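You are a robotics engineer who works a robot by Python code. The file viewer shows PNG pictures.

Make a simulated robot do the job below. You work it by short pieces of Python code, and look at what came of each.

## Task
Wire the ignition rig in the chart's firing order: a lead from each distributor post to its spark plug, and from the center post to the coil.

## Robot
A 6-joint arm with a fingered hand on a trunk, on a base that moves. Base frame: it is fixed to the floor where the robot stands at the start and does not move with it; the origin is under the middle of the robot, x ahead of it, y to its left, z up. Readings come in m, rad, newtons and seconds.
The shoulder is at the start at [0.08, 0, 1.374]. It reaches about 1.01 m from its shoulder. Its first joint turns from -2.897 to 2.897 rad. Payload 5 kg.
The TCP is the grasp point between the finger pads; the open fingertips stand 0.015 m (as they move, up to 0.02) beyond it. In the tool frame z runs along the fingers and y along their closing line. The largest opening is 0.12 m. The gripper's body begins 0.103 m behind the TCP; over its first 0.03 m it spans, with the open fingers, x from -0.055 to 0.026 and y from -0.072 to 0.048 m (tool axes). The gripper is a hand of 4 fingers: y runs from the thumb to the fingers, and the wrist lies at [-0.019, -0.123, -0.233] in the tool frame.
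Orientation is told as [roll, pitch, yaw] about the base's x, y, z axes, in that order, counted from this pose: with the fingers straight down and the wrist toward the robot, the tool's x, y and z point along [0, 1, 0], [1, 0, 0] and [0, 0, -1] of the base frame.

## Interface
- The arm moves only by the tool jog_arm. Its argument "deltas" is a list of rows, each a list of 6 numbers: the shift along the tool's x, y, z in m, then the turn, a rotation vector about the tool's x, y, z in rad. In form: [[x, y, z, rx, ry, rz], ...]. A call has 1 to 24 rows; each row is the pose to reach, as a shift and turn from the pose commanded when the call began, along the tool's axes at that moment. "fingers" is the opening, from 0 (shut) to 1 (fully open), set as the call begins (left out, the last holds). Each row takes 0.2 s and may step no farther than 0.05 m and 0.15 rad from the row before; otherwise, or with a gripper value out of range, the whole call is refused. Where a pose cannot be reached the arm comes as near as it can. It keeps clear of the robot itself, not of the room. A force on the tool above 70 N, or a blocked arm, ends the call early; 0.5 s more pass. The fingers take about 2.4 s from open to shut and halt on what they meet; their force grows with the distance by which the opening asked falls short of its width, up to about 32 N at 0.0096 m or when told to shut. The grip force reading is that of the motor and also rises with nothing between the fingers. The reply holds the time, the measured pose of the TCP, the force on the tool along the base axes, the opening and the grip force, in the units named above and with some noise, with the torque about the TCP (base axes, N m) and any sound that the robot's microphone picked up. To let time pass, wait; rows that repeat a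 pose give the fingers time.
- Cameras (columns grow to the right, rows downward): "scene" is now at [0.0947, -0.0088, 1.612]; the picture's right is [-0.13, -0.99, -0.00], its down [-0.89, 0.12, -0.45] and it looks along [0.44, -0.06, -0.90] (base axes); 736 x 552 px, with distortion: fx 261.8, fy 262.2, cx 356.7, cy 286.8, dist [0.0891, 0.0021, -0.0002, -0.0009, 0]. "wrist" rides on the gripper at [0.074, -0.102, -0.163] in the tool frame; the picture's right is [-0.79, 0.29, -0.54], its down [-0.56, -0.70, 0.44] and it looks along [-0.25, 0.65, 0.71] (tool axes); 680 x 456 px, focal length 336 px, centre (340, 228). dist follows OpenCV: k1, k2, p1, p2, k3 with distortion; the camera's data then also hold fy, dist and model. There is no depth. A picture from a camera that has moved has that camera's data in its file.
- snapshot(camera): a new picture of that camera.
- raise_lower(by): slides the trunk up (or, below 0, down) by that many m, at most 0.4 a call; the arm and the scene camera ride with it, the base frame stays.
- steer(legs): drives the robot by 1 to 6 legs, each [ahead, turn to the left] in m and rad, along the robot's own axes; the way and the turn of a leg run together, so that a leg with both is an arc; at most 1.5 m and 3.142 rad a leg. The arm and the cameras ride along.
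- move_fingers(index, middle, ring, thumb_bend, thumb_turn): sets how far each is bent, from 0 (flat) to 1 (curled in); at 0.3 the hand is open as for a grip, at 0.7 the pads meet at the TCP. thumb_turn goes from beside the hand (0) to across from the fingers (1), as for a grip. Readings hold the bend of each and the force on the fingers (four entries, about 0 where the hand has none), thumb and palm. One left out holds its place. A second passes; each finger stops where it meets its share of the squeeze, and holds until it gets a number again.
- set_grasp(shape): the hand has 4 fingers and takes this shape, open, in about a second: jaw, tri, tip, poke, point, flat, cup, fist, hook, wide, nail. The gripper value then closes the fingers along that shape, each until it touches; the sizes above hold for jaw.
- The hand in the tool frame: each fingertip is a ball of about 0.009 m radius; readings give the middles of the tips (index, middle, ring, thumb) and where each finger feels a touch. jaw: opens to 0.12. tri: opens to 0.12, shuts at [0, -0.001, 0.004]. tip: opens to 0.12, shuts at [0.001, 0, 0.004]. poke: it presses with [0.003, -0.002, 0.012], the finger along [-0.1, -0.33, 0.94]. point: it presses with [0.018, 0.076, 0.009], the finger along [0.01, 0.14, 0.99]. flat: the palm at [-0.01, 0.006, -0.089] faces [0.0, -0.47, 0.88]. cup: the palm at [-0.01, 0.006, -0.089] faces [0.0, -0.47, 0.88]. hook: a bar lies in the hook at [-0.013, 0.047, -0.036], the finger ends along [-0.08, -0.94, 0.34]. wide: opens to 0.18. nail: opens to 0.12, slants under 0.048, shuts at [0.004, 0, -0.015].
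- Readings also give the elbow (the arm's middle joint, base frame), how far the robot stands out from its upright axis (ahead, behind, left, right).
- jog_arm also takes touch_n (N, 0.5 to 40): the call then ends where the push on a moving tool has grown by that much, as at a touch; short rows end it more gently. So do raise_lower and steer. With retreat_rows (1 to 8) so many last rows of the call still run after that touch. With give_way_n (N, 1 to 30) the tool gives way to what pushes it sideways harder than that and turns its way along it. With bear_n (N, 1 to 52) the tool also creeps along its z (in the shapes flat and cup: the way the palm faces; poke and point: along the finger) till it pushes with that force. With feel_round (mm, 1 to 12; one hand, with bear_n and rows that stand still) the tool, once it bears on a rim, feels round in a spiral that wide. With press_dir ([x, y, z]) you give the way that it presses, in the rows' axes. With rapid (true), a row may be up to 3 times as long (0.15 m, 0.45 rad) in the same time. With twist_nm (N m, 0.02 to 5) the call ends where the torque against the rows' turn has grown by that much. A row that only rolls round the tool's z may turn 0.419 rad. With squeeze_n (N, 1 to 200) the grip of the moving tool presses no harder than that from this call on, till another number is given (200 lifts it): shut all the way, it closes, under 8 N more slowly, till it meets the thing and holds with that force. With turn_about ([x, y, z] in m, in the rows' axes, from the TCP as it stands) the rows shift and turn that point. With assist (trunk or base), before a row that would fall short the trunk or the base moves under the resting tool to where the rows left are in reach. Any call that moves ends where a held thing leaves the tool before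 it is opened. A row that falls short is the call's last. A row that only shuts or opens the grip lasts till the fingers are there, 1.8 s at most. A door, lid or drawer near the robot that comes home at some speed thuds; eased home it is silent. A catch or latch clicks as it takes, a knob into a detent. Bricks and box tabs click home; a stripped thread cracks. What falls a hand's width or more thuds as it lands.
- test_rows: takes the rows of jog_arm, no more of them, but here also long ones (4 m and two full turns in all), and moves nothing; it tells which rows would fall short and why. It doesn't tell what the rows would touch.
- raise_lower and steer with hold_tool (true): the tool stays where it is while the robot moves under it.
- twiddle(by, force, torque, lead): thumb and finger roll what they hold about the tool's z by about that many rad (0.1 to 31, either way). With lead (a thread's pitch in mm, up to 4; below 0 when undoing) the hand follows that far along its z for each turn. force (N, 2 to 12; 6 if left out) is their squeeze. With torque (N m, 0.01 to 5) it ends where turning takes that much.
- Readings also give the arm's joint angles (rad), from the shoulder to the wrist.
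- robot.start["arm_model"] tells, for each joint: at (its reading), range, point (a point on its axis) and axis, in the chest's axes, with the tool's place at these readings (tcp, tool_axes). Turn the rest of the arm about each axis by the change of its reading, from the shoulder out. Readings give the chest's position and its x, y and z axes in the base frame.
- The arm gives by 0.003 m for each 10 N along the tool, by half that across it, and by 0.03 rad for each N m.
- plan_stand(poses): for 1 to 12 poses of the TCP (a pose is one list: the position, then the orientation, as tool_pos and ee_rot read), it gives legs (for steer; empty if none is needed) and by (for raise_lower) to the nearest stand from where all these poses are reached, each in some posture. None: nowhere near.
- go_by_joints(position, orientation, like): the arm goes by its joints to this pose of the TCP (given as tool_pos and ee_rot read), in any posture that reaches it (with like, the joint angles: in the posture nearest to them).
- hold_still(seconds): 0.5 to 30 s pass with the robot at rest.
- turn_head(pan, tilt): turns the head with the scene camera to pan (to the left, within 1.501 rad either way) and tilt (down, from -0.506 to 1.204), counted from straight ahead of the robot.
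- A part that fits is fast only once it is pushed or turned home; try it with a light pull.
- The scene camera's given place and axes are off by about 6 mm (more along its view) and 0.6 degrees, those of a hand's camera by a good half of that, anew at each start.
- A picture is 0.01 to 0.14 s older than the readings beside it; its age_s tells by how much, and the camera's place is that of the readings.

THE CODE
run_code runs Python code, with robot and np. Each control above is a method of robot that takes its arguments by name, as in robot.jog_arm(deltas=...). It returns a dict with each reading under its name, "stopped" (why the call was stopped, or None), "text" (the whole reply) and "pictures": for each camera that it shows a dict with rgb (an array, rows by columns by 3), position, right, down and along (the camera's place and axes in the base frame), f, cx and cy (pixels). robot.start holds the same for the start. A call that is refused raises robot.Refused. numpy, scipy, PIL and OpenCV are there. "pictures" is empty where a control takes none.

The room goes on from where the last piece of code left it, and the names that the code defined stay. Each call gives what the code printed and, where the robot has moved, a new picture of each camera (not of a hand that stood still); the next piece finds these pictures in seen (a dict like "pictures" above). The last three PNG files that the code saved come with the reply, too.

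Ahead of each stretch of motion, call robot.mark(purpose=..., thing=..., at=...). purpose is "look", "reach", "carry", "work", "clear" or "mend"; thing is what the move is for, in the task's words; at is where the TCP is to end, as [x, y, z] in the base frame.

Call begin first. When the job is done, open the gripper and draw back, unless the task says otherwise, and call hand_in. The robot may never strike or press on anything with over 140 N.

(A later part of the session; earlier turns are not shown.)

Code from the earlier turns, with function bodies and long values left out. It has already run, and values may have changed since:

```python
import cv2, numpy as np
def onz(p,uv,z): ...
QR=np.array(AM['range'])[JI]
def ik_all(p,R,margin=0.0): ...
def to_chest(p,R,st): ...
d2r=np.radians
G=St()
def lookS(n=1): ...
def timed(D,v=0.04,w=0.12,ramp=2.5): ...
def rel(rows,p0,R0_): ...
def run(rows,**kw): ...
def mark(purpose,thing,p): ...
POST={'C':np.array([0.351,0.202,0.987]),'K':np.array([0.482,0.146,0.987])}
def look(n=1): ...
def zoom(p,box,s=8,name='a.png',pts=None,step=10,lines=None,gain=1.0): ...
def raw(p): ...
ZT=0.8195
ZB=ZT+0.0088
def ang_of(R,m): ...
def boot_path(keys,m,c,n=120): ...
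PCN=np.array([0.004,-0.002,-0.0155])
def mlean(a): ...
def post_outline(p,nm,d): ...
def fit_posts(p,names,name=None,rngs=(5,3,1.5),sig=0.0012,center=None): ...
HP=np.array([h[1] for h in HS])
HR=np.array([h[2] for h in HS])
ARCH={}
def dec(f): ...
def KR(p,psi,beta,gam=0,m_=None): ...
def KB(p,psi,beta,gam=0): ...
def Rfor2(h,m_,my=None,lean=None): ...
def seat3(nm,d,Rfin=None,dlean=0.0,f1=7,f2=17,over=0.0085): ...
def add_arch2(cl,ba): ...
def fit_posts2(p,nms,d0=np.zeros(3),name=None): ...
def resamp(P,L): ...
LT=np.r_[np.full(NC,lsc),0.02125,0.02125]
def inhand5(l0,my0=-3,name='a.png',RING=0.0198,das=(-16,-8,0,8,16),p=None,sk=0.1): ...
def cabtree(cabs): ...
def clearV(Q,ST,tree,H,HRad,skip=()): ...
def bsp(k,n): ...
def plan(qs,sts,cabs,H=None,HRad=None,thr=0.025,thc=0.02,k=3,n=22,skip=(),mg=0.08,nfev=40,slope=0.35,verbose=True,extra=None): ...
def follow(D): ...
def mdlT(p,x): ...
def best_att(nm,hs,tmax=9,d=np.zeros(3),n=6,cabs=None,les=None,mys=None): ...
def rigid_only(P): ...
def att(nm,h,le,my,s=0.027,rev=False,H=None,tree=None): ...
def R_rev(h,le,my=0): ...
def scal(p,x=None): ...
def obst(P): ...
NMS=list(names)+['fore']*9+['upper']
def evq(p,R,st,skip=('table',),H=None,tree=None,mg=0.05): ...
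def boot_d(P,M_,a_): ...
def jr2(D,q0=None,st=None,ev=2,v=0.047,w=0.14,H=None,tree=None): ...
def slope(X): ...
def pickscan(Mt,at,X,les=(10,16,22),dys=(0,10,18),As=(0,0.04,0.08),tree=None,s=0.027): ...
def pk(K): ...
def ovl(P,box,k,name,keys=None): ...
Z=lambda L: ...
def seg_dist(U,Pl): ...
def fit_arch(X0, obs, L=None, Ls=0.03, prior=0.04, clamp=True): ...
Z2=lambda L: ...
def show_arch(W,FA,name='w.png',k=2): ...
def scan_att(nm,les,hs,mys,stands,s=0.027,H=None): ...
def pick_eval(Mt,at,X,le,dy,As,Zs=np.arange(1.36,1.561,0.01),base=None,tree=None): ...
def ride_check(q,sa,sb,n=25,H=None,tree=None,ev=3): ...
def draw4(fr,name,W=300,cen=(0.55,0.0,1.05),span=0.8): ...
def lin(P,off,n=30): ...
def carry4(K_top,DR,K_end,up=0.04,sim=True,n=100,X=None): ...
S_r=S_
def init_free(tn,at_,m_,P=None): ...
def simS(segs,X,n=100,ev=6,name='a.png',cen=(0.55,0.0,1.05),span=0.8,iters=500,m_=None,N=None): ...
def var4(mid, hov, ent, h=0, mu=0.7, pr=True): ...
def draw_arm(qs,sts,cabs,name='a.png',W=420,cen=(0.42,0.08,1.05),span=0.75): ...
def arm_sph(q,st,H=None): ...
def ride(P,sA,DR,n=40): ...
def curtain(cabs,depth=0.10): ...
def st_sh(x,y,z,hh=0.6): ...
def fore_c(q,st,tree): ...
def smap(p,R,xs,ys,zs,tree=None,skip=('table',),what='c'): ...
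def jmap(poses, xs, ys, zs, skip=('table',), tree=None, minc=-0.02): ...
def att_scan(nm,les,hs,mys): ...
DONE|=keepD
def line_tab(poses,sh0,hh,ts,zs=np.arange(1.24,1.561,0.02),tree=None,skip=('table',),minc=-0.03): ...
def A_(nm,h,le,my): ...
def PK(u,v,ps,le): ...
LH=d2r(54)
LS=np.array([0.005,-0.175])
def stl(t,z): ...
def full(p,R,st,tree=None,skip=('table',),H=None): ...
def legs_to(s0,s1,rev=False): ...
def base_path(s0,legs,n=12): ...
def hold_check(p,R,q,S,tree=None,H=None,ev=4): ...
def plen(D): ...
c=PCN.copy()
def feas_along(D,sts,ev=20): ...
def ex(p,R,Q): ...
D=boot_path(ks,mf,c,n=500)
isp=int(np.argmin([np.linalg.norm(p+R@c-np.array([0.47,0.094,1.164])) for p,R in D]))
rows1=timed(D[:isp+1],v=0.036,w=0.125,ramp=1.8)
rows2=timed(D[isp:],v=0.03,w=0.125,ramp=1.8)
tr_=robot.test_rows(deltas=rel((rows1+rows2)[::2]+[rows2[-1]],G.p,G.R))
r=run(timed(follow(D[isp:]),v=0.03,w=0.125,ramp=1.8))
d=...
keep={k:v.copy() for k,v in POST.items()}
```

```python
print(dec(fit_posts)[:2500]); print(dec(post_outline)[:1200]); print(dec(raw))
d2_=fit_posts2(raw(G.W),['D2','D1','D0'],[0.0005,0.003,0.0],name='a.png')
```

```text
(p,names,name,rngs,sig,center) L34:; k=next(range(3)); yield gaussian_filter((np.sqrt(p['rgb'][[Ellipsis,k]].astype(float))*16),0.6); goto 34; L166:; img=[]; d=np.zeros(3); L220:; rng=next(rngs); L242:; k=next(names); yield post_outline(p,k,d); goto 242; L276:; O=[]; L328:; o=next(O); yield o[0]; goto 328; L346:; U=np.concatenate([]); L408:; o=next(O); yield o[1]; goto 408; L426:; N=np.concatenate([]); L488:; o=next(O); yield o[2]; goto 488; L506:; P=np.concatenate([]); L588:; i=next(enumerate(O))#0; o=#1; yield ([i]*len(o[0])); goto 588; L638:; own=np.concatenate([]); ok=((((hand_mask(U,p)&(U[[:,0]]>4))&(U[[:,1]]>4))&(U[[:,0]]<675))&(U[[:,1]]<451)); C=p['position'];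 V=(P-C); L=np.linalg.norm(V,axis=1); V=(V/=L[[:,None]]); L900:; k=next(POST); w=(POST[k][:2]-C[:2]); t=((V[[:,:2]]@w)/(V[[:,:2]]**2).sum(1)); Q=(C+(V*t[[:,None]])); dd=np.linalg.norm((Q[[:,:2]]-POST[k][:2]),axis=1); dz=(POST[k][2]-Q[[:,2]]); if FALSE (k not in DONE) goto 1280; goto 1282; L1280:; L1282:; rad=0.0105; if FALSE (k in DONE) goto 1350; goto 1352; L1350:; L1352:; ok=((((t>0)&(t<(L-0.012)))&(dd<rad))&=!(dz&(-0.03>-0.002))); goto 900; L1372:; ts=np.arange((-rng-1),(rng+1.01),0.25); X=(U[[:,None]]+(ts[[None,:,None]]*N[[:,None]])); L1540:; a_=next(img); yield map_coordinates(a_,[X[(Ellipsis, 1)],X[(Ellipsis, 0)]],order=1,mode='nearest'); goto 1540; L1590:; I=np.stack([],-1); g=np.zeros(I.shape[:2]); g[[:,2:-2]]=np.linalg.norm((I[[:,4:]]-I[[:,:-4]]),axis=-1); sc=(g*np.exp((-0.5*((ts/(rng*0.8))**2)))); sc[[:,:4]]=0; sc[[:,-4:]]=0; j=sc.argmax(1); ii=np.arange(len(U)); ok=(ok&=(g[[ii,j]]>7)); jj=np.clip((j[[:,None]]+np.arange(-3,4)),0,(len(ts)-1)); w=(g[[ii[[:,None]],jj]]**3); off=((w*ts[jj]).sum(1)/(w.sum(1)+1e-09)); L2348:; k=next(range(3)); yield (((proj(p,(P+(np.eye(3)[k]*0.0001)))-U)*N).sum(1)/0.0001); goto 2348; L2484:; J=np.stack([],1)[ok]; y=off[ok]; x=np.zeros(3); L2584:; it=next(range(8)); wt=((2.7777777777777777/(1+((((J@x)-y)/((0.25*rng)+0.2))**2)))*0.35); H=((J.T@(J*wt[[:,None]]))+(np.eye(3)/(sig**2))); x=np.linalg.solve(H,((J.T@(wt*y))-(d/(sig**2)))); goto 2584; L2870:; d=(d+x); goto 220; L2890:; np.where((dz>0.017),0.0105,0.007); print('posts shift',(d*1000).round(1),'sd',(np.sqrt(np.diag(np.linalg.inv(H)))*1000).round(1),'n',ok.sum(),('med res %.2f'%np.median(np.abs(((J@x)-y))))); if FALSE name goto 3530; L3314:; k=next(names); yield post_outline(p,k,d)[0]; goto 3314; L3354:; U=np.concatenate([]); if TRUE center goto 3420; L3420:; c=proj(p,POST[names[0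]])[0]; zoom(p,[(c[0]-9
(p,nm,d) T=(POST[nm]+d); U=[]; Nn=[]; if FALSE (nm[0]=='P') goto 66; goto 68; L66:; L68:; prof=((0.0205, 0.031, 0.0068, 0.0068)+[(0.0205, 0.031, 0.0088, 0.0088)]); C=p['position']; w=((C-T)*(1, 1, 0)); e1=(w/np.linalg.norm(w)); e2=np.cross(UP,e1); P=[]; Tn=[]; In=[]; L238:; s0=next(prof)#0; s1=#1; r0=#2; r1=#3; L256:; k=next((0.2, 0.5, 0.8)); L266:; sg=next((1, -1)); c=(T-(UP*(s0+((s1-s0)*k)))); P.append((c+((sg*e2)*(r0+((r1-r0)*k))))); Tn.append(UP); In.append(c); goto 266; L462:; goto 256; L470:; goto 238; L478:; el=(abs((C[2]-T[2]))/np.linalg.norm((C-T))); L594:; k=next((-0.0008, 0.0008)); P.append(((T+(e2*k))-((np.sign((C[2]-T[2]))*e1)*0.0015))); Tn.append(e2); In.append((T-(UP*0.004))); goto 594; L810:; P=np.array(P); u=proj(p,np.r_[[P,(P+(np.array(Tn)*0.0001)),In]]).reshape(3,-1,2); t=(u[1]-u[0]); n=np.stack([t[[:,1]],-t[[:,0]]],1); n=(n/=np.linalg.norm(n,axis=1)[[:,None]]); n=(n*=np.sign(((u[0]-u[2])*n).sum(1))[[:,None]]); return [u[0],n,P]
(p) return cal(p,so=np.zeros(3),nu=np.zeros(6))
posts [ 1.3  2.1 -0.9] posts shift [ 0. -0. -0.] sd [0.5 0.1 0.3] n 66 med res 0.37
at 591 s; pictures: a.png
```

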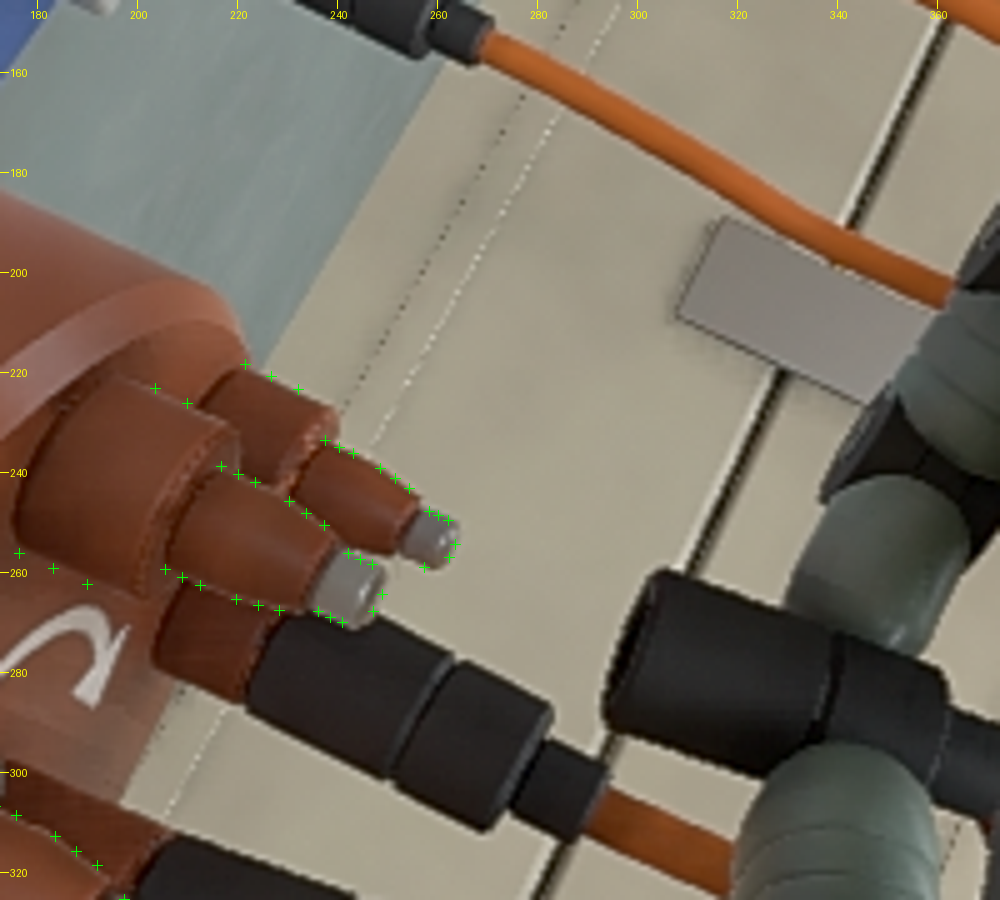

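```python
d=(d+d2_)/2
Rf=Rfor2(-18.5,G.bm,-2.3,15)
ok=seat3('D2',d,Rf); print(ok)
look(2); ovl(raw(G.W),(200,150,480,400),4,'w.png')
```

```text
mouth-post [-0.0081 -0.0027  0.0219] tilt 8.2 turn 2.8
t 593.5 p [0.3605 0.253  0.9998] F [1.7 2.5 3. ] w 0.0095 grip 30.2 stop None {'touch': [[0.0059, 0.0067, -0.0144], None, None, [0.0024, -0.0103, -0.0188]]}
pinch rel [-0.0011 -0.     -0.0093] F [1.7 2.5 3. ]
t 595.4 p [0.3582 0.2555 0.99  ] F [ 1.3  1.8 16.7] w 0.0083 grip 29.8 stop None {'touch': [[0.0048, 0.0074, -0.0148], None, None, [0.0003, -0.0089, -0.0183]], 'heard': 'snap'}
pinch rel [-0.0034  0.0025 -0.0191] snap [28.9, 0.0, 0.0, 0.0, 27.6, 0.1]
True
at 595 s; pictures: scene, wrist, w.png
```

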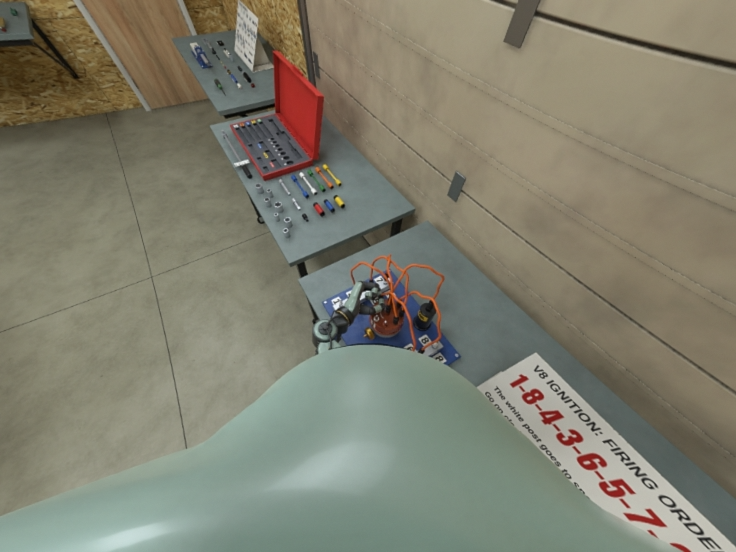

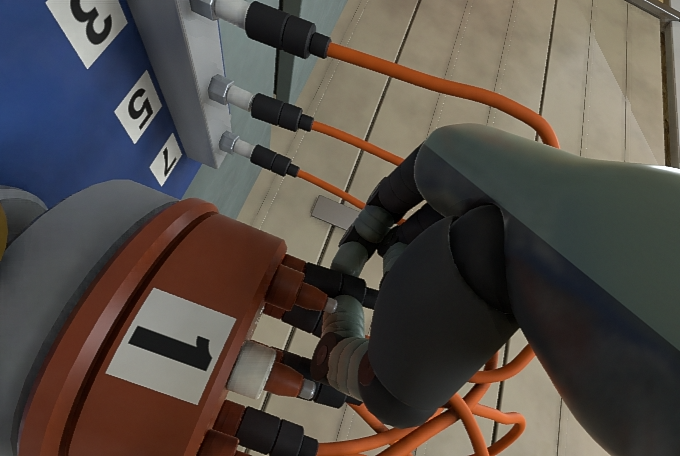

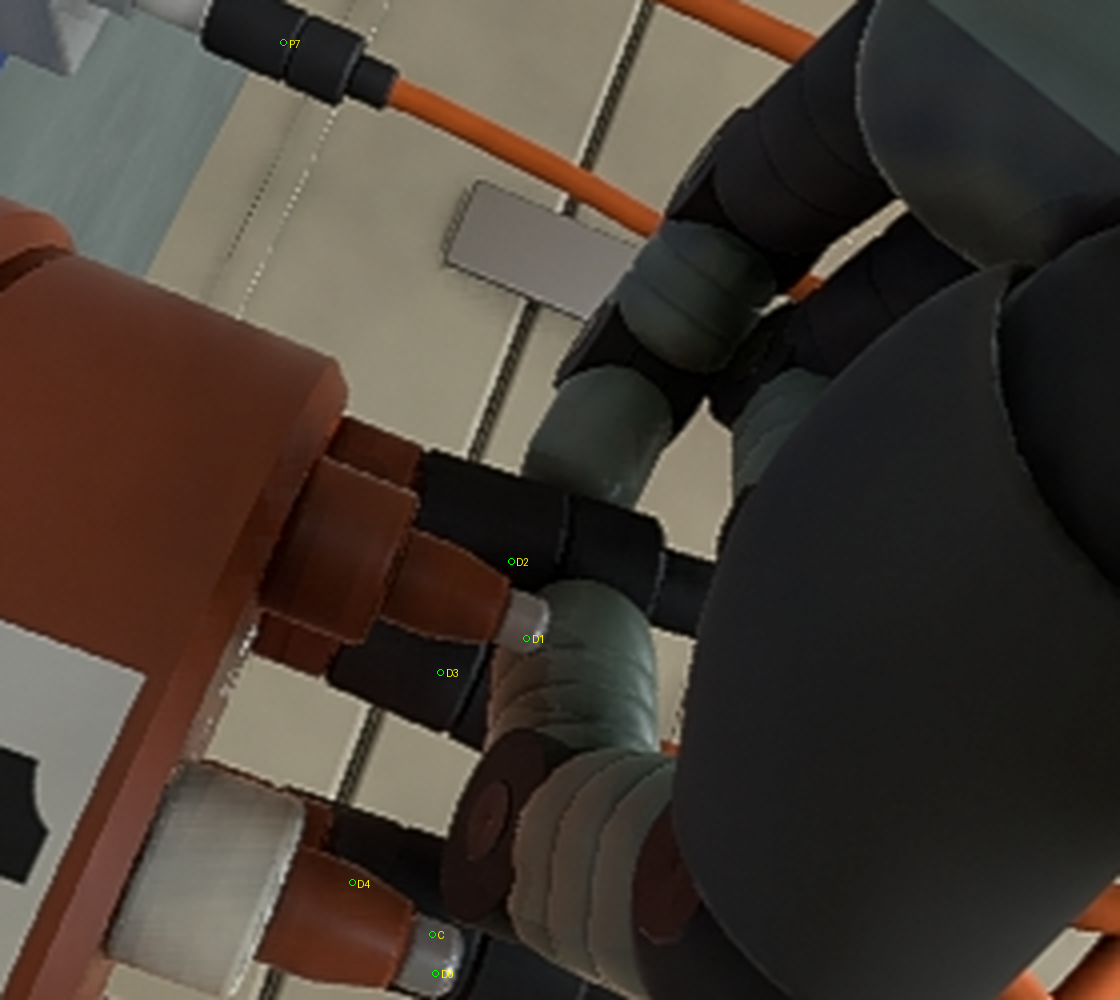

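```python
DONE.add('D2')
tgt=G.p+[0,0.001,0.012]
mark('clear','lead on the distributor post for plug 4',tgt)
r=run([(G.p+[0,0.0005,0.007],G.R.copy())]+[(tgt,G.R.copy())]*3,fingers=0.21)
print(r['finger forces'])
look(2); lookS(4); S_=scal(G.S); zoom(G.S,(320,240,480,370),7,'s.png')
```

```text
t 596.7 p [0.3588 0.2533 0.9949] F [ 0.  -0.7 -0.2] w 0.0297 grip 0.0 stop None {}
[0.0, 0.0, 0.1, 0.0, 0.1, 0.0]
at 597 s; pictures: scene, wrist, s.png
```

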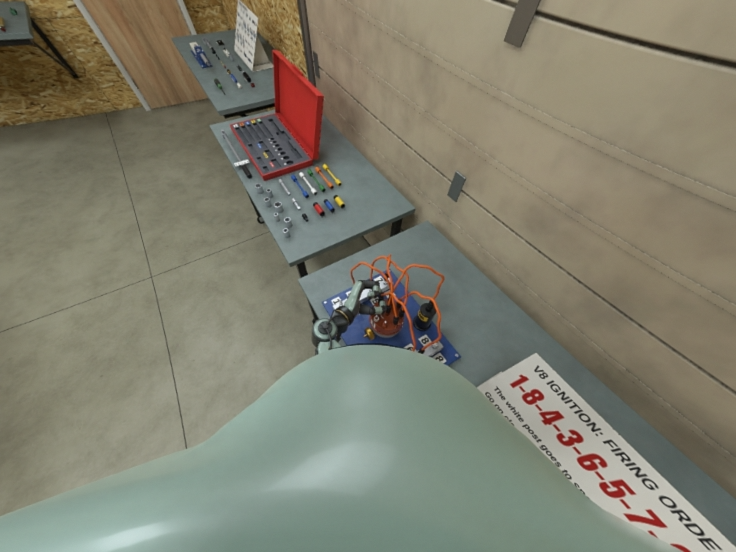

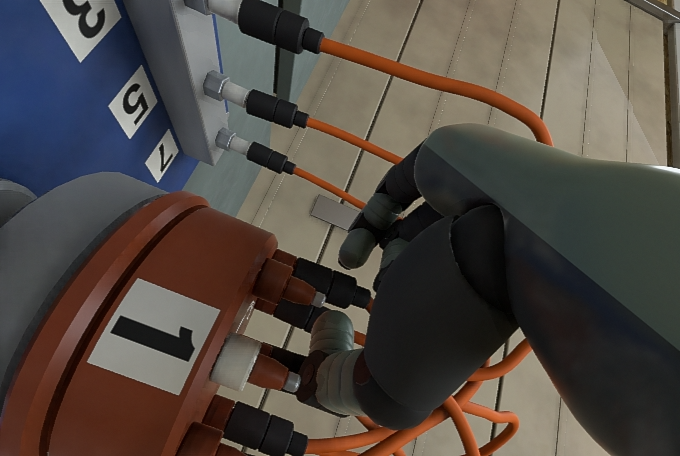

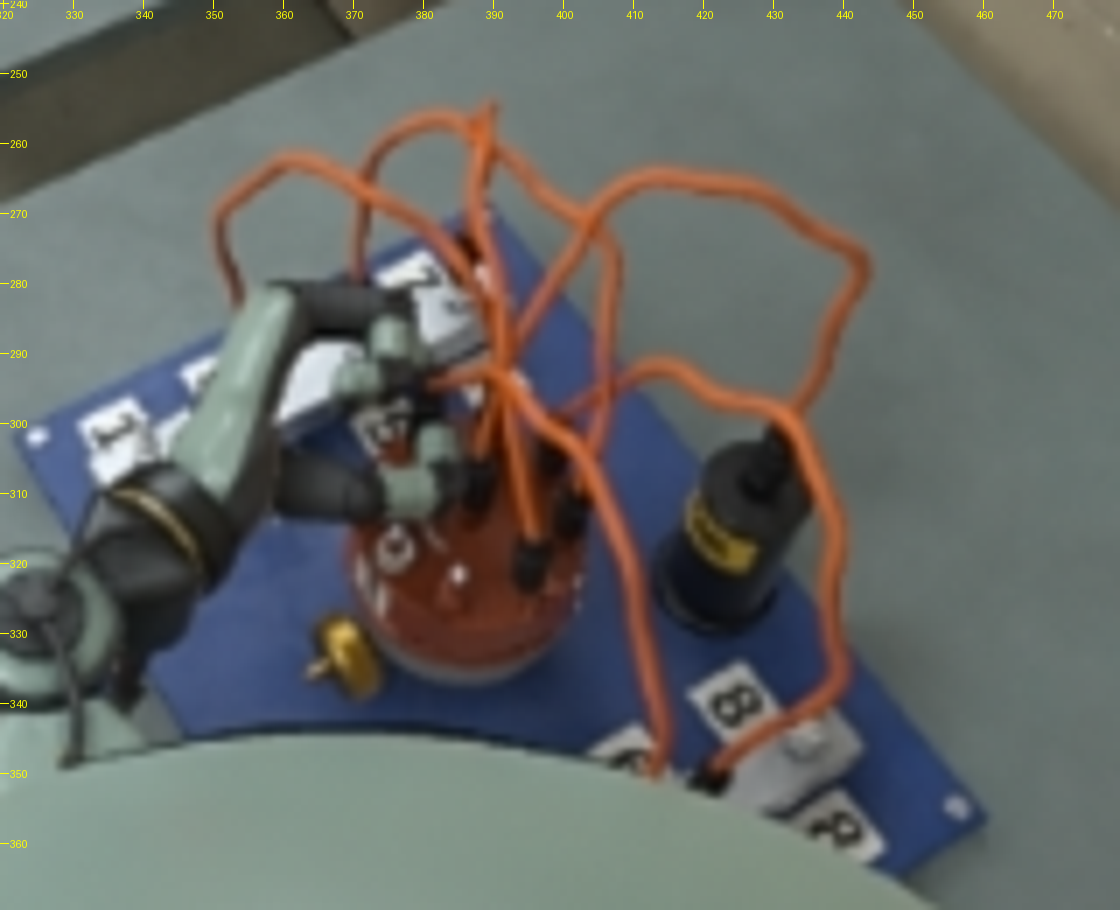

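```python
Zs_=lambda L:[((x/7+320-.5),(y/7+240-.5)) for x,y in L]
X0_=add_arch2('P4','D2').copy()
U42=Zs_([(657,775),(663,735),(645,660),(632,590),(612,520),(580,440),(540,415),(500,372),(470,375),(430,387)])
S_D2=S_
X,L_,c_=fit_arch(X0_,[(S_,U42,0.8)],L=0.417,Ls=0.003,prior=0.04); ARCH['P4D2']=X
print(L_,c_); print(X[::3].round(3)); print(X0_[::3].round(3))
treeA=cabtree(list(ARCH.values())); treeC=curtain(list(ARCH.values()))
poses={'L7 165/35':PK(0.2025,-0.5935,165,35),'L7 155/35':PK(0.2025,-0.5935,155,35),'L7 160/25':PK(0.2025,-0.5935,160,25),
'P8 45/36':A_('P8',45,36,-13),'P8 55/36':A_('P8',55,36,-13),'t8 -15/5':PK(0.765,-0.035,5,12),'t8 -8/12':PK(0.775,0.005,12,12),'t8 0/20':PK(0.775,0.05,20,12),'t8 -22/0':PK(0.75,-0.07,0,12),'D1 -35':A_('D1',-35,15,2),'D1 20':A_('D1',20,18,0)}
line_tab(poses,LS,LH,(-0.42,-0.36,-0.30,-0.24,-0.18,-0.1,0,0.1,0.14,0.18,0.22),zs=np.arange(1.24,1.561,0.01))
```

```text
0.41653718783231175 12.007779686318504
[[0.308 0.051 0.931]
 [0.312 0.044 0.983]
 [0.316 0.042 1.034]
 [0.32  0.062 1.082]
 [0.329 0.103 1.112]
 [0.341 0.152 1.116]
 [0.346 0.199 1.095]
 [0.345 0.234 1.056]
 [0.343 0.254 1.008]]
[[0.308 0.051 0.931]
 [0.307 0.048 0.983]
 [0.307 0.05  1.034]
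 [0.31  0.068 1.082]
 [0.317 0.106 1.114]
 [0.326 0.156 1.118]
 [0.333 0.2   1.095]
 [0.339 0.232 1.054]
 [0.343 0.254 1.008]]
                     -0.42      -0.36      -0.30      -0.24      -0.18      -0.10       0.00       0.10       0.14       0.18       0.22
L7 165/35       142-144    144-145    146-146    146-146             -          -          -          -          -          -          -
L7 155/35       142-146    144-147    146-147    146-147    146-146             -          -          -          -          -          -
L7 160/25       142-151    145-152    147-152    148-152    148-151    148-148             -          -          -          -          -
P8 45/36                 - 124-132    124-142    124-149    124-154    124-156    124-156    124-156    124-156    140-156    152-155   
P8 55/36                 -          - 124-136    124-145    124-151    124-155    124-156    131-156    144-156    153-154             -
t8 -15/5                 -          -          -          -          -          -          - 125-140  2 139-145  7 145-149    149-153   
t8 -8/12                 -          -          -          -          -          -          - 136-139-12 142-145  4 146-149  8 150-153   
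t8 0/20                  -          -          -          -          -          -          - 140-140-18 144-145-13 148-150    151-153  9
t8 -22/0                 -          -          -          -          -          - 124-125    124-142    129-147    143-151    148-154   
D1 -35                   -          - 124-125    124-141    124-150    124-156    124-156    124-156    124-156    124-133             -
D1 20           124-132    124-144    124-154    124-155    124-156    124-156    124-133             -          -          -          -
at 597 s; pictures: none, as the robot has not moved
```

```python
def omap(P,st,m_,psis=(60,80,100,120,140,160,180),betas=(-30,-15,0,15,30,45,60,75),gams=(0,15,30,45,60)):
    print('pos',P,'stand',np.round(st,2))
    for be in betas:
        o=[]
        for ps in psis:
            bb=None
            for ga in gams:
                p,R=KR(P,ps,be,ga,m_)
                Q=[q for q in ik_all(*to_chest(p,R,st),margin=0.1) if abs(q[0])<2.5 and q[2]>0.45 and q[4]<0]
                if Q: bb=ga; break
            o.append('  -' if bb is None else '%3d'%bb)
        print('  beta %3d'%be,' '.join(o))
m31=mlean(d2r(31))
for st in (stl(-0.27,1.46),stl(-0.38,1.53)):
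    for P in ((0.17,-0.58,1.0),(0.17,-0.55,1.15),(0.24,-0.40,1.15)):
        omap(P,st,m31)
```

```text
pos (0.17, -0.58, 1.0) stand [-0.2  -0.46  0.94  1.46]
  beta -30   -   0  30   -   -   -   -
  beta -15   -   0  30   -   -   -   -
  beta   0   -   0  15   -   -   -   -
  beta  15   -   0  15   -   -   -   -
  beta  30   -   -   0   -   -   -   -
  beta  45   -   -  60   0   -   -   -
  beta  60   -   -  60   -  15   -   -
  beta  75   -   -   -  45   -   -   -
pos (0.17, -0.55, 1.15) stand [-0.2  -0.46  0.94  1.46]
  beta -30   0  15  30  60   -   -   -
  beta -15   0  15  30  60   -   -   -
  beta   0   -  15  30   -   -   -   -
  beta  15   -   -  30   -   -   -   -
  beta  30   -   -  30   -   -   -   -
  beta  45   -   -  45   -   -   -   -
  beta  60   -   -  60   -   -   -   -
  beta  75   -   -  60   -   -   -   -
pos (0.24, -0.4, 1.15) stand [-0.2  -0.46  0.94  1.46]
  beta -30   -   0   0  15  45   -   -
  beta -15   -   0  15  30  45   -   -
  beta   0   -   -  15  30  45   -   -
  beta  15   -   -   -  30  60   -   -
  beta  30   -   -   -  30   -   -   -
  beta  45   -   -   -  45   -   -   -
  beta  60   -   -   -  60  30   -   -
  beta  75  30   -   -  60  45   -   -
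pos (0.17, -0.58, 1.0) stand [-0.27 -0.55  0.94  1.53]
  beta -30   -   0   0  30   -   -   -
  beta -15   -   0   0  15   -   -   -
  beta   0   -   -   0   0   -   -   -
  beta  15   -   -   0   0   -   -   -
  beta  30   -   -  60   0   0   -   -
  beta  45   -   -   -  45   0   0   -
  beta  60   0   -   -  60  30   0   0
  beta  75   0   -   -  60  45  30   0
pos (0.17, -0.55, 1.15) stand [-0.27 -0.55  0.94  1.53]
  beta -30   -   0  15  30  60   -   -
  beta -15   -   0  15  30   -   -   -
  beta   0   -   0  15  30   -   -   -
  beta  15   -   0  15  30   -   -   -
  beta  30   -   -   0  15   -   -   -
  beta  45   -   -   -   0   -   -   -
  beta  60  15   0   -  45  15   -   -
  beta  75  15   0   -  60  30  15   0
pos (0.24, -0.4, 1.15) stand [-0.27 -0.55  0.94  1.53]
  beta -30   -   0   0   0  15  60   -
  beta -15   -   0   0   0  15   -   -
  beta   0   0   0   0   0  15   -   -
  beta  15   0   0   0   0  15   -   -
  beta  30  15   0   0   0  15   -   -
  beta  45  15   0   0   0   0   0   -
  beta  60  15   0   0   0   0   0   0
  beta  75  15   0   0   0   0   0   0
at 597 s; pictures: none, as the robot has not moved
```

```python
for nm,Us in (('L7',[(626,495),(627,477),(629,450),(635,438),(633,425),(641,410),(643,400),(641,392)]),('L8',[(649,480),(649,463),(651,440),(654,425),(652,412),(659,392),(658,380)]),('L9',[(669,457),(671,442),(673,420),(676,408),(673,395),(682,378),(680,368)])):
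    print(nm,[tuple(onz(S_r,u,ZT+0.004)[:2].round(3)) for u in Us])
c=PCN.copy(); m=m31
XL7=resamp([(0.218,-0.5935,ZB),(0.26,-0.592,ZT+0.004),(0.45,-0.585,ZT+0.004),(0.64,-0.585,ZT+0.005)],LT)
sP=stl(-0.28,1.46)
K7=[KB((0.2025,-0.5935,0.83),160,-2,-1),KB((0.185,-0.585,0.90),140,0,8),KB((0.17,-0.565,1.02),108,0,20),KB((0.165,-0.51,1.14),98,-12,24),
KB((0.205,-0.36,1.18),104,-15,22),KB((0.275,-0.15,1.21),120,0,22),KB((0.345,-0.01,1.235),148,28,22),KB((0.46,0.005,1.225),170,48,22),
KB((0.535,0.0,1.13),174,45,24),KB((0.505,0.005,1.035),174,40,30),KB((0.462,0.036,0.978),178,60,40),KB((0.452,0.051,0.955),180,76,45)]
D7_=boot_path(K7,m,c,n=500)
def feas2(D,st,ev=20,H=None):
    for i in list(range(0,len(D)-1,ev))+[len(D)-1]:
        p,R=D[i]
        Q=[q for q in ik_all(*to_chest(p,R,st),margin=-0.5) if abs(q[0])<2.5 and q[2]>0.2 and q[4]<0]
        if not Q: print(i,(p+R@c).round(3),'-'); continue
        q=Q[0]; mm=np.minimum(q-QR[:,0],QR[:,1]-q); j=mm.argmin()
        _,_,dr,dc=clearV(q[None],np.array(st)[None],treeC,HP if H is None else H,HR,('table',))
        print(i,(p+R@c).round(3),q.round(2),'%5.2f q%d'%(mm[j],j+1),'r%.0f %s c%.0f %s'%(dr.min()*1e3,NMS[dr.argmin()],dc.min()*1e3,NMS[dc.argmin()]))
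feas2(D7_,sP,ev=18)
```

```text
L7 [(np.float64(0.185), np.float64(-0.604)), (np.float64(0.23), np.float64(-0.599)), (np.float64(0.304), np.float64(-0.592)), (np.float64(0.349), np.float64(-0.599)), (np.float64(0.384), np.float64(-0.589)), (np.float64(0.445), np.float64(-0.598)), (np.float64(0.482), np.float64(-0.597)), (np.float64(0.505), np.float64(-0.588))]
L8 [(np.float64(0.261), np.float64(-0.64)), (np.float64(0.305), np.float64(-0.635)), (np.float64(0.372), np.float64(-0.63)), (np.float64(0.422), np.float64(-0.63)), (np.float64(0.459), np.float64(-0.621)), (np.float64(0.539), np.float64(-0.625)), (np.float64(0.58), np.float64(-0.617))]
L9 [(np.float64(0.356), np.float64(-0.669)), (np.float64(0.402), np.float64(-0.668)), (np.float64(0.472), np.float64(-0.665)), (np.float64(0.517), np.float64(-0.666)), (np.float64(0.555), np.float64(-0.655)), (np.float64(0.633), np.float64(-0.666)), (np.float64(0.667), np.float64(-0.657))]
0 [ 0.202 -0.594  0.83 ] [ 1.6   0.6   0.66  0.48 -1.93 -1.67]  0.08 q5 r128 palm c595 idx
18 [ 0.193 -0.59   0.863] [ 1.68  0.46  0.97  0.64 -2.05 -1.5 ] -0.04 q5 r158 ring c595 idx
36 [ 0.186 -0.585  0.897] [ 1.76  0.36  1.21  0.81 -2.09 -1.33] -0.08 q5 r186 ring c596 idx
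54 [ 0.18  -0.581  0.931] [ 1.83  0.27  1.41  0.96 -2.08 -1.14] -0.07 q5 r212 ring c600 idx
72 [ 0.175 -0.576  0.966] [ 1.91  0.18  1.61  1.1  -2.02 -0.97] -0.02 q5 r239 ring c601 idx
90 [ 0.171 -0.568  1.005] [ 1.96  0.09  1.8   1.19 -1.96 -0.81]  0.05 q5 r267 ring c599 idx
108 [ 0.168 -0.554  1.058] [ 1.99  0.04  1.98  1.27 -1.92 -0.62]  0.09 q5 r298 ring c593 idx
126 [ 0.165 -0.527  1.121] [ 2.    0.    2.15  1.39 -1.87 -0.34]  0.14 q5 r328 ring c578 idx
144 [ 0.168 -0.489  1.151] [ 1.94 -0.04  2.27  1.4  -1.83 -0.2 ]  0.18 q5 r339 ring c547 idx
162 [ 0.183 -0.43   1.167] [ 1.78 -0.07  2.36  1.35 -1.75 -0.1 ]  0.15 q2 r330 ring c491 idx
180 [ 0.203 -0.367  1.179] [ 1.56 -0.08  2.41  1.25 -1.66 -0.01]  0.14 q2 r316 ring c430 idx
198 [ 0.221 -0.307  1.189] [ 1.34 -0.06  2.44  1.12 -1.57  0.06]  0.13 q3 r304 ring c374 idx
216 [ 0.24  -0.246  1.197] [ 1.11  0.01  2.43  0.97 -1.53  0.12]  0.13 q3 r290 ring c317 idx
234 [ 0.26  -0.188  1.204] [ 0.91  0.12  2.38  0.83 -1.54  0.13]  0.18 q3 r276 ring c265 idx
252 [ 0.279 -0.139  1.212] [ 0.78  0.24  2.3   0.74 -1.57  0.09]  0.27 q3 r264 ring c225 idx
270 [ 0.296 -0.092  1.22 ] [ 0.67  0.36  2.19  0.68 -1.61  0.  ]  0.38 q3 r256 ring c190 idx
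288 [ 0.313 -0.049  1.229] [ 0.58  0.48  2.06  0.65 -1.64 -0.14]  0.37 q5 r259 ring c163 idx
306 [ 0.332 -0.018  1.234] [ 0.53  0.58  1.93  0.63 -1.66 -0.32]  0.35 q5 r261 idx c143 idx
324 [ 0.36  -0.006  1.235] [ 0.52  0.67  1.79  0.65 -1.66 -0.54]  0.35 q5 r254 idx c129 idx
342 [0.401 0.001 1.232] [ 0.53  0.75  1.62  0.68 -1.63 -0.82]  0.38 q5 r223 thumb c116 idx
360 [0.446 0.005 1.227] [ 0.56  0.85  1.41  0.73 -1.57 -1.08]  0.43 q5 r189 thumb c115 idx
378 [0.49  0.004 1.207] [ 0.59  0.94  1.13  0.79 -1.5  -1.26]  0.51 q5 r150 thumb c118 idx
396 [0.531 0.    1.149] [ 0.63  1.08  0.66  0.89 -1.34 -1.54]  0.63 q3 r93 thumb c116 idx
414 [0.527 0.001 1.089] -
432 [0.504 0.005 1.034] -
450 [0.482 0.018 1.002] -
468 [0.463 0.035 0.98 ] -
486 [0.455 0.045 0.964] -
499 [0.452 0.051 0.955] [ 0.56  0.92  0.3   1.25 -1.13 -2.73]  0.26 q3 r29 idx c-13 idx
at 597 s; pictures: none, as the robot has not moved
```

```python
def carry8(K1_,DR,K2_,sP,X,m_,sim=True,n=110,ev=5,end=-0.04,cen=(0.45,-0.25,1.05),span=0.95,fe=True):
    S1=boot_path(K1_,m_,c,n=250)
    S2,SS=ride(S1[-1],sP,(DR,0)); sB=SS[-1]
    k=(S2[-1][0]+S2[-1][1]@c,)+tuple(ang_of(S2[-1][1],m_))
    S3=boot_path([k]+K2_,m_,c,n=400)
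    if fe:
        feas2(S1,sP,ev=25); print('ride to',np.round(k[0],3),np.round(sB,3)); feas2(S3,sB,ev=25)
    o_=simS([S1,S2,S3,lin(S3[-1],(0,0,end))],X,n=n,ev=ev,cen=cen,span=span,m_=m_) if sim else None
    return S1,S3,sB,o_
KA_=[KB((0.2025,-0.5935,0.83),158,-2,-1),KB((0.195,-0.59,0.875),136,3,12),KB((0.183,-0.582,0.95),114,3,21),KB((0.168,-0.555,1.07),101,-6,23),KB((0.16,-0.50,1.165),100,-14,24)]
KB_=[KB((0.31,-0.17,1.21),112,-5,22),KB((0.36,-0.005,1.24),146,28,22),KB((0.46,0.01,1.225),170,48,22),
KB((0.535,0.0,1.13),174,45,24),KB((0.505,0.005,1.035),174,40,30),KB((0.462,0.036,0.978),178,60,40),KB((0.452,0.051,0.955),180,76,45)]
out=carry8(KA_,0.17,KB_,stl(-0.30,1.455),XL7,m31)
```

```text
0 [ 0.202 -0.594  0.83 ] [ 1.58  0.57  0.72  0.52 -1.93 -1.6 ]  0.07 q5 r130 palm c595 idx
25 [ 0.2   -0.593  0.842] [ 1.64  0.49  0.89  0.65 -1.96 -1.53]  0.04 q5 r146 ring c599 idx
50 [ 0.198 -0.591  0.858] [ 1.71  0.4   1.05  0.78 -1.97 -1.44]  0.03 q5 r163 ring c601 idx
75 [ 0.195 -0.59   0.877] [ 1.76  0.33  1.2   0.9  -1.97 -1.33]  0.04 q5 r178 ring c605 idx
100 [ 0.191 -0.588  0.902] [ 1.83  0.24  1.36  1.01 -1.94 -1.21]  0.07 q5 r197 ring c608 idx
125 [ 0.186 -0.584  0.932] [ 1.88  0.16  1.53  1.11 -1.9  -1.09]  0.11 q5 r221 ring c608 idx
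150 [ 0.18  -0.579  0.971] [ 1.92  0.09  1.72  1.17 -1.87 -0.93]  0.14 q5 r248 ring c607 idx
175 [ 0.173 -0.568  1.024] [ 1.95  0.03  1.9   1.24 -1.85 -0.71]  0.16 q5 r280 ring c603 idx
200 [ 0.167 -0.553  1.076] [ 1.97  0.02  2.04  1.32 -1.86 -0.5 ]  0.15 q5 r308 ring c596 idx
225 [ 0.163 -0.53   1.123] [ 1.95  0.01  2.16  1.38 -1.86 -0.31]  0.15 q5 r330 ring c581 idx
249 [ 0.16  -0.5    1.165] [ 1.92 -0.    2.28  1.43 -1.83 -0.14]  0.17 q5 r351 ring c562 idx
ride to [ 0.26  -0.362  1.165] [-0.118 -0.345  0.942  1.455]
0 [ 0.26  -0.362  1.165] [ 1.92 -0.    2.28  1.43 -1.83 -0.14]  0.17 q5 r263 ring c410 idx
25 [ 0.278 -0.289  1.183] [ 1.7  -0.03  2.41  1.32 -1.75 -0.04]  0.15 q3 r254 ring c342 idx
50 [ 0.296 -0.223  1.199] [ 1.46 -0.    2.48  1.18 -1.7   0.05]  0.08 q3 r245 ring c283 idx
75 [ 0.311 -0.166  1.211] [ 1.24  0.07  2.5   1.05 -1.7   0.1 ]  0.07 q3 r237 ring c236 idx
100 [ 0.323 -0.113  1.221] [ 1.05  0.18  2.47  0.94 -1.74  0.08]  0.09 q3 r234 ring c196 idx
125 [ 0.334 -0.062  1.231] [ 0.87  0.3   2.41  0.85 -1.8  -0.  ]  0.15 q3 r239 ring c164 idx
150 [ 0.345 -0.023  1.238] [ 0.75  0.4   2.33  0.79 -1.86 -0.16]  0.15 q5 r254 ring c144 idx
175 [ 0.363 -0.004  1.24 ] [ 0.7   0.48  2.23  0.79 -1.88 -0.36]  0.12 q5 r257 ring c131 idx
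200 [0.396 0.004 1.237] [ 0.69  0.55  2.1   0.81 -1.88 -0.64]  0.13 q5 r232 thumb c119 idx
225 [0.439 0.009 1.23 ] [ 0.71  0.62  1.92  0.85 -1.84 -0.92]  0.16 q5 r197 thumb c114 idx
250 [0.486 0.008 1.209] [ 0.74  0.68  1.71  0.89 -1.79 -1.1 ]  0.22 q5 r155 thumb c116 idx
275 [0.533 0.    1.144] [ 0.78  0.71  1.4   0.93 -1.69 -1.33]  0.32 q5 r90 thumb c116 idx
300 [0.522 0.002 1.075] [ 0.79  0.66  1.27  1.   -1.62 -1.46]  0.38 q5 r58 thumb c90 idx
325 [0.497 0.008 1.021] [ 0.79  0.59  1.19  1.07 -1.59 -1.61]  0.42 q5 r22 flange c64 idx
350 [0.471 0.027 0.991] [ 0.76  0.49  1.25  1.1  -1.54 -1.87]  0.47 q5 r27 fore c24 idx
375 [0.457 0.041 0.969] [ 0.73  0.43  1.28  1.12 -1.49 -2.13]  0.51 q5 r35 fore c-1 idx
399 [0.452 0.051 0.955] [ 0.71  0.39  1.29  1.12 -1.45 -2.35]  0.56 q5 r29 idx c-13 idx
[ 0.202 -0.594  0.83 ] tail [ 0.623 -0.64   0.825] boot hd 72 slope -7 mom -0.0031 foot 0.061 loops 0.658 hand 0.000 ring
[ 0.193 -0.589  0.888] tail [ 0.59  -0.635  0.825] boot hd 19 slope -7 mom -0.0061 foot 0.079 loops 0.653 hand 0.004 ring
[ 0.183 -0.582  0.952] tail [ 0.544 -0.655  0.825] boot hd 24 slope -7 mom -0.0068 foot 0.094 loops 0.644 hand 0.006 ring
[ 0.175 -0.57   1.013] tail [ 0.496 -0.675  0.825] boot hd 22 slope -7 mom -0.0071 foot 0.114 loops 0.634 hand 0.006 ring
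[ 0.168 -0.553  1.074] tail [ 0.441 -0.689  0.828] boot hd 14 slope -1 mom -0.0074 foot 0.134 loops 0.622 hand 0.006 ring
[ 0.163 -0.525  1.13 ] tail [ 0.359 -0.69   0.819] boot hd -7 slope -6 mom -0.0071 chart 0.151 loops 0.602 hand 0.006 ring
[ 0.173 -0.482  1.165] tail [ 0.352 -0.689  0.842] boot hd -178 slope 82 mom -0.049 chart 0.158 loops 0.565 hand 0.007 ring
[ 0.209 -0.433  1.165] tail [ 0.354 -0.686  0.842] boot hd -154 slope 82 mom -0.024 chart 0.151 loops 0.510 hand 0.006 ring
[ 0.247 -0.38   1.165] tail [ 0.357 -0.682  0.842] boot hd -144 slope 82 mom 0.021 chart 0.141 loops 0.453 hand 0.006 ring
[ 0.27  -0.324  1.175] tail [ 0.359 -0.677  0.842] boot hd -136 slope 90 mom 0.045 chart 0.131 loops 0.396 hand 0.008 ring
[ 0.285 -0.264  1.189] tail [ 0.36  -0.673  0.844] boot hd -130 slope 90 mom 0.031 chart 0.121 loops 0.342 hand 0.013 ring
[ 0.301 -0.203  1.203] tail [ 0.362 -0.668  0.845] boot hd -125 slope 90 mom -0.02 chart 0.112 loops 0.288 hand 0.020 ring
[ 0.317 -0.141  1.216] tail [ 0.363 -0.663  0.846] boot hd -122 slope 90 mom -0.12 chart 0.104 loops 0.237 hand 0.029 ring
[ 0.33  -0.079  1.228] tail [ 0.426 -0.218  0.882] boot hd 62 slope 86 mom -0.0099 chart -0.003 loops 0.193 hand 0.009 ring
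[ 0.348 -0.017  1.239] tail [ 0.488 -0.139  0.917] boot hd 65 slope 85 mom -0.0087 chart -0.002 loops 0.157 hand 0.009 ring
[0.402 0.006 1.236] tail [ 0.591 -0.069  0.947] boot hd 152 slope 87 mom -0.0073 chart 0.063 loops 0.138 hand 0.011 ring
[0.465 0.01  1.223] tail [ 0.667 -0.028  0.946] boot hd -30 slope 86 mom -0.0065 chart 0.122 loops 0.142 hand 0.011 ring
[0.513 0.004 1.18 ] tail [ 0.715 -0.023  0.901] boot hd 82 slope 86 mom -0.0067 chart 0.148 loops 0.148 hand 0.011 ring
[0.535 0.    1.122] tail [ 0.77  -0.025  0.86 ] boot hd 176 slope 49 mom -0.0057 wall 0.115 loops 0.152 hand 0.010 ring
[0.517 0.003 1.061] tail [ 0.784 -0.027  0.825] boot hd 175 slope -7 mom -0.0035 wall 0.101 loops 0.138 hand 0.007 ring
[0.486 0.015 1.008] tail [ 0.786 -0.027  0.825] boot hd 175 slope -7 mom -0.00099 wall 0.099 loops 0.112 hand 0.005 ring
[0.454 0.047 0.961] tail [ 0.769 -0.005  0.828] boot hd -100 slope -0 mom -0.0018 coil 0.099 loops 0.073 hand 0.007 ring
[0.452 0.051 0.915] tail [ 0.781 -0.011  0.828] boot hd -136 slope -0 mom -0.00096 P8 0.056 loops 0.071 hand 0.007 ring
at 597 s; pictures: a.png
```

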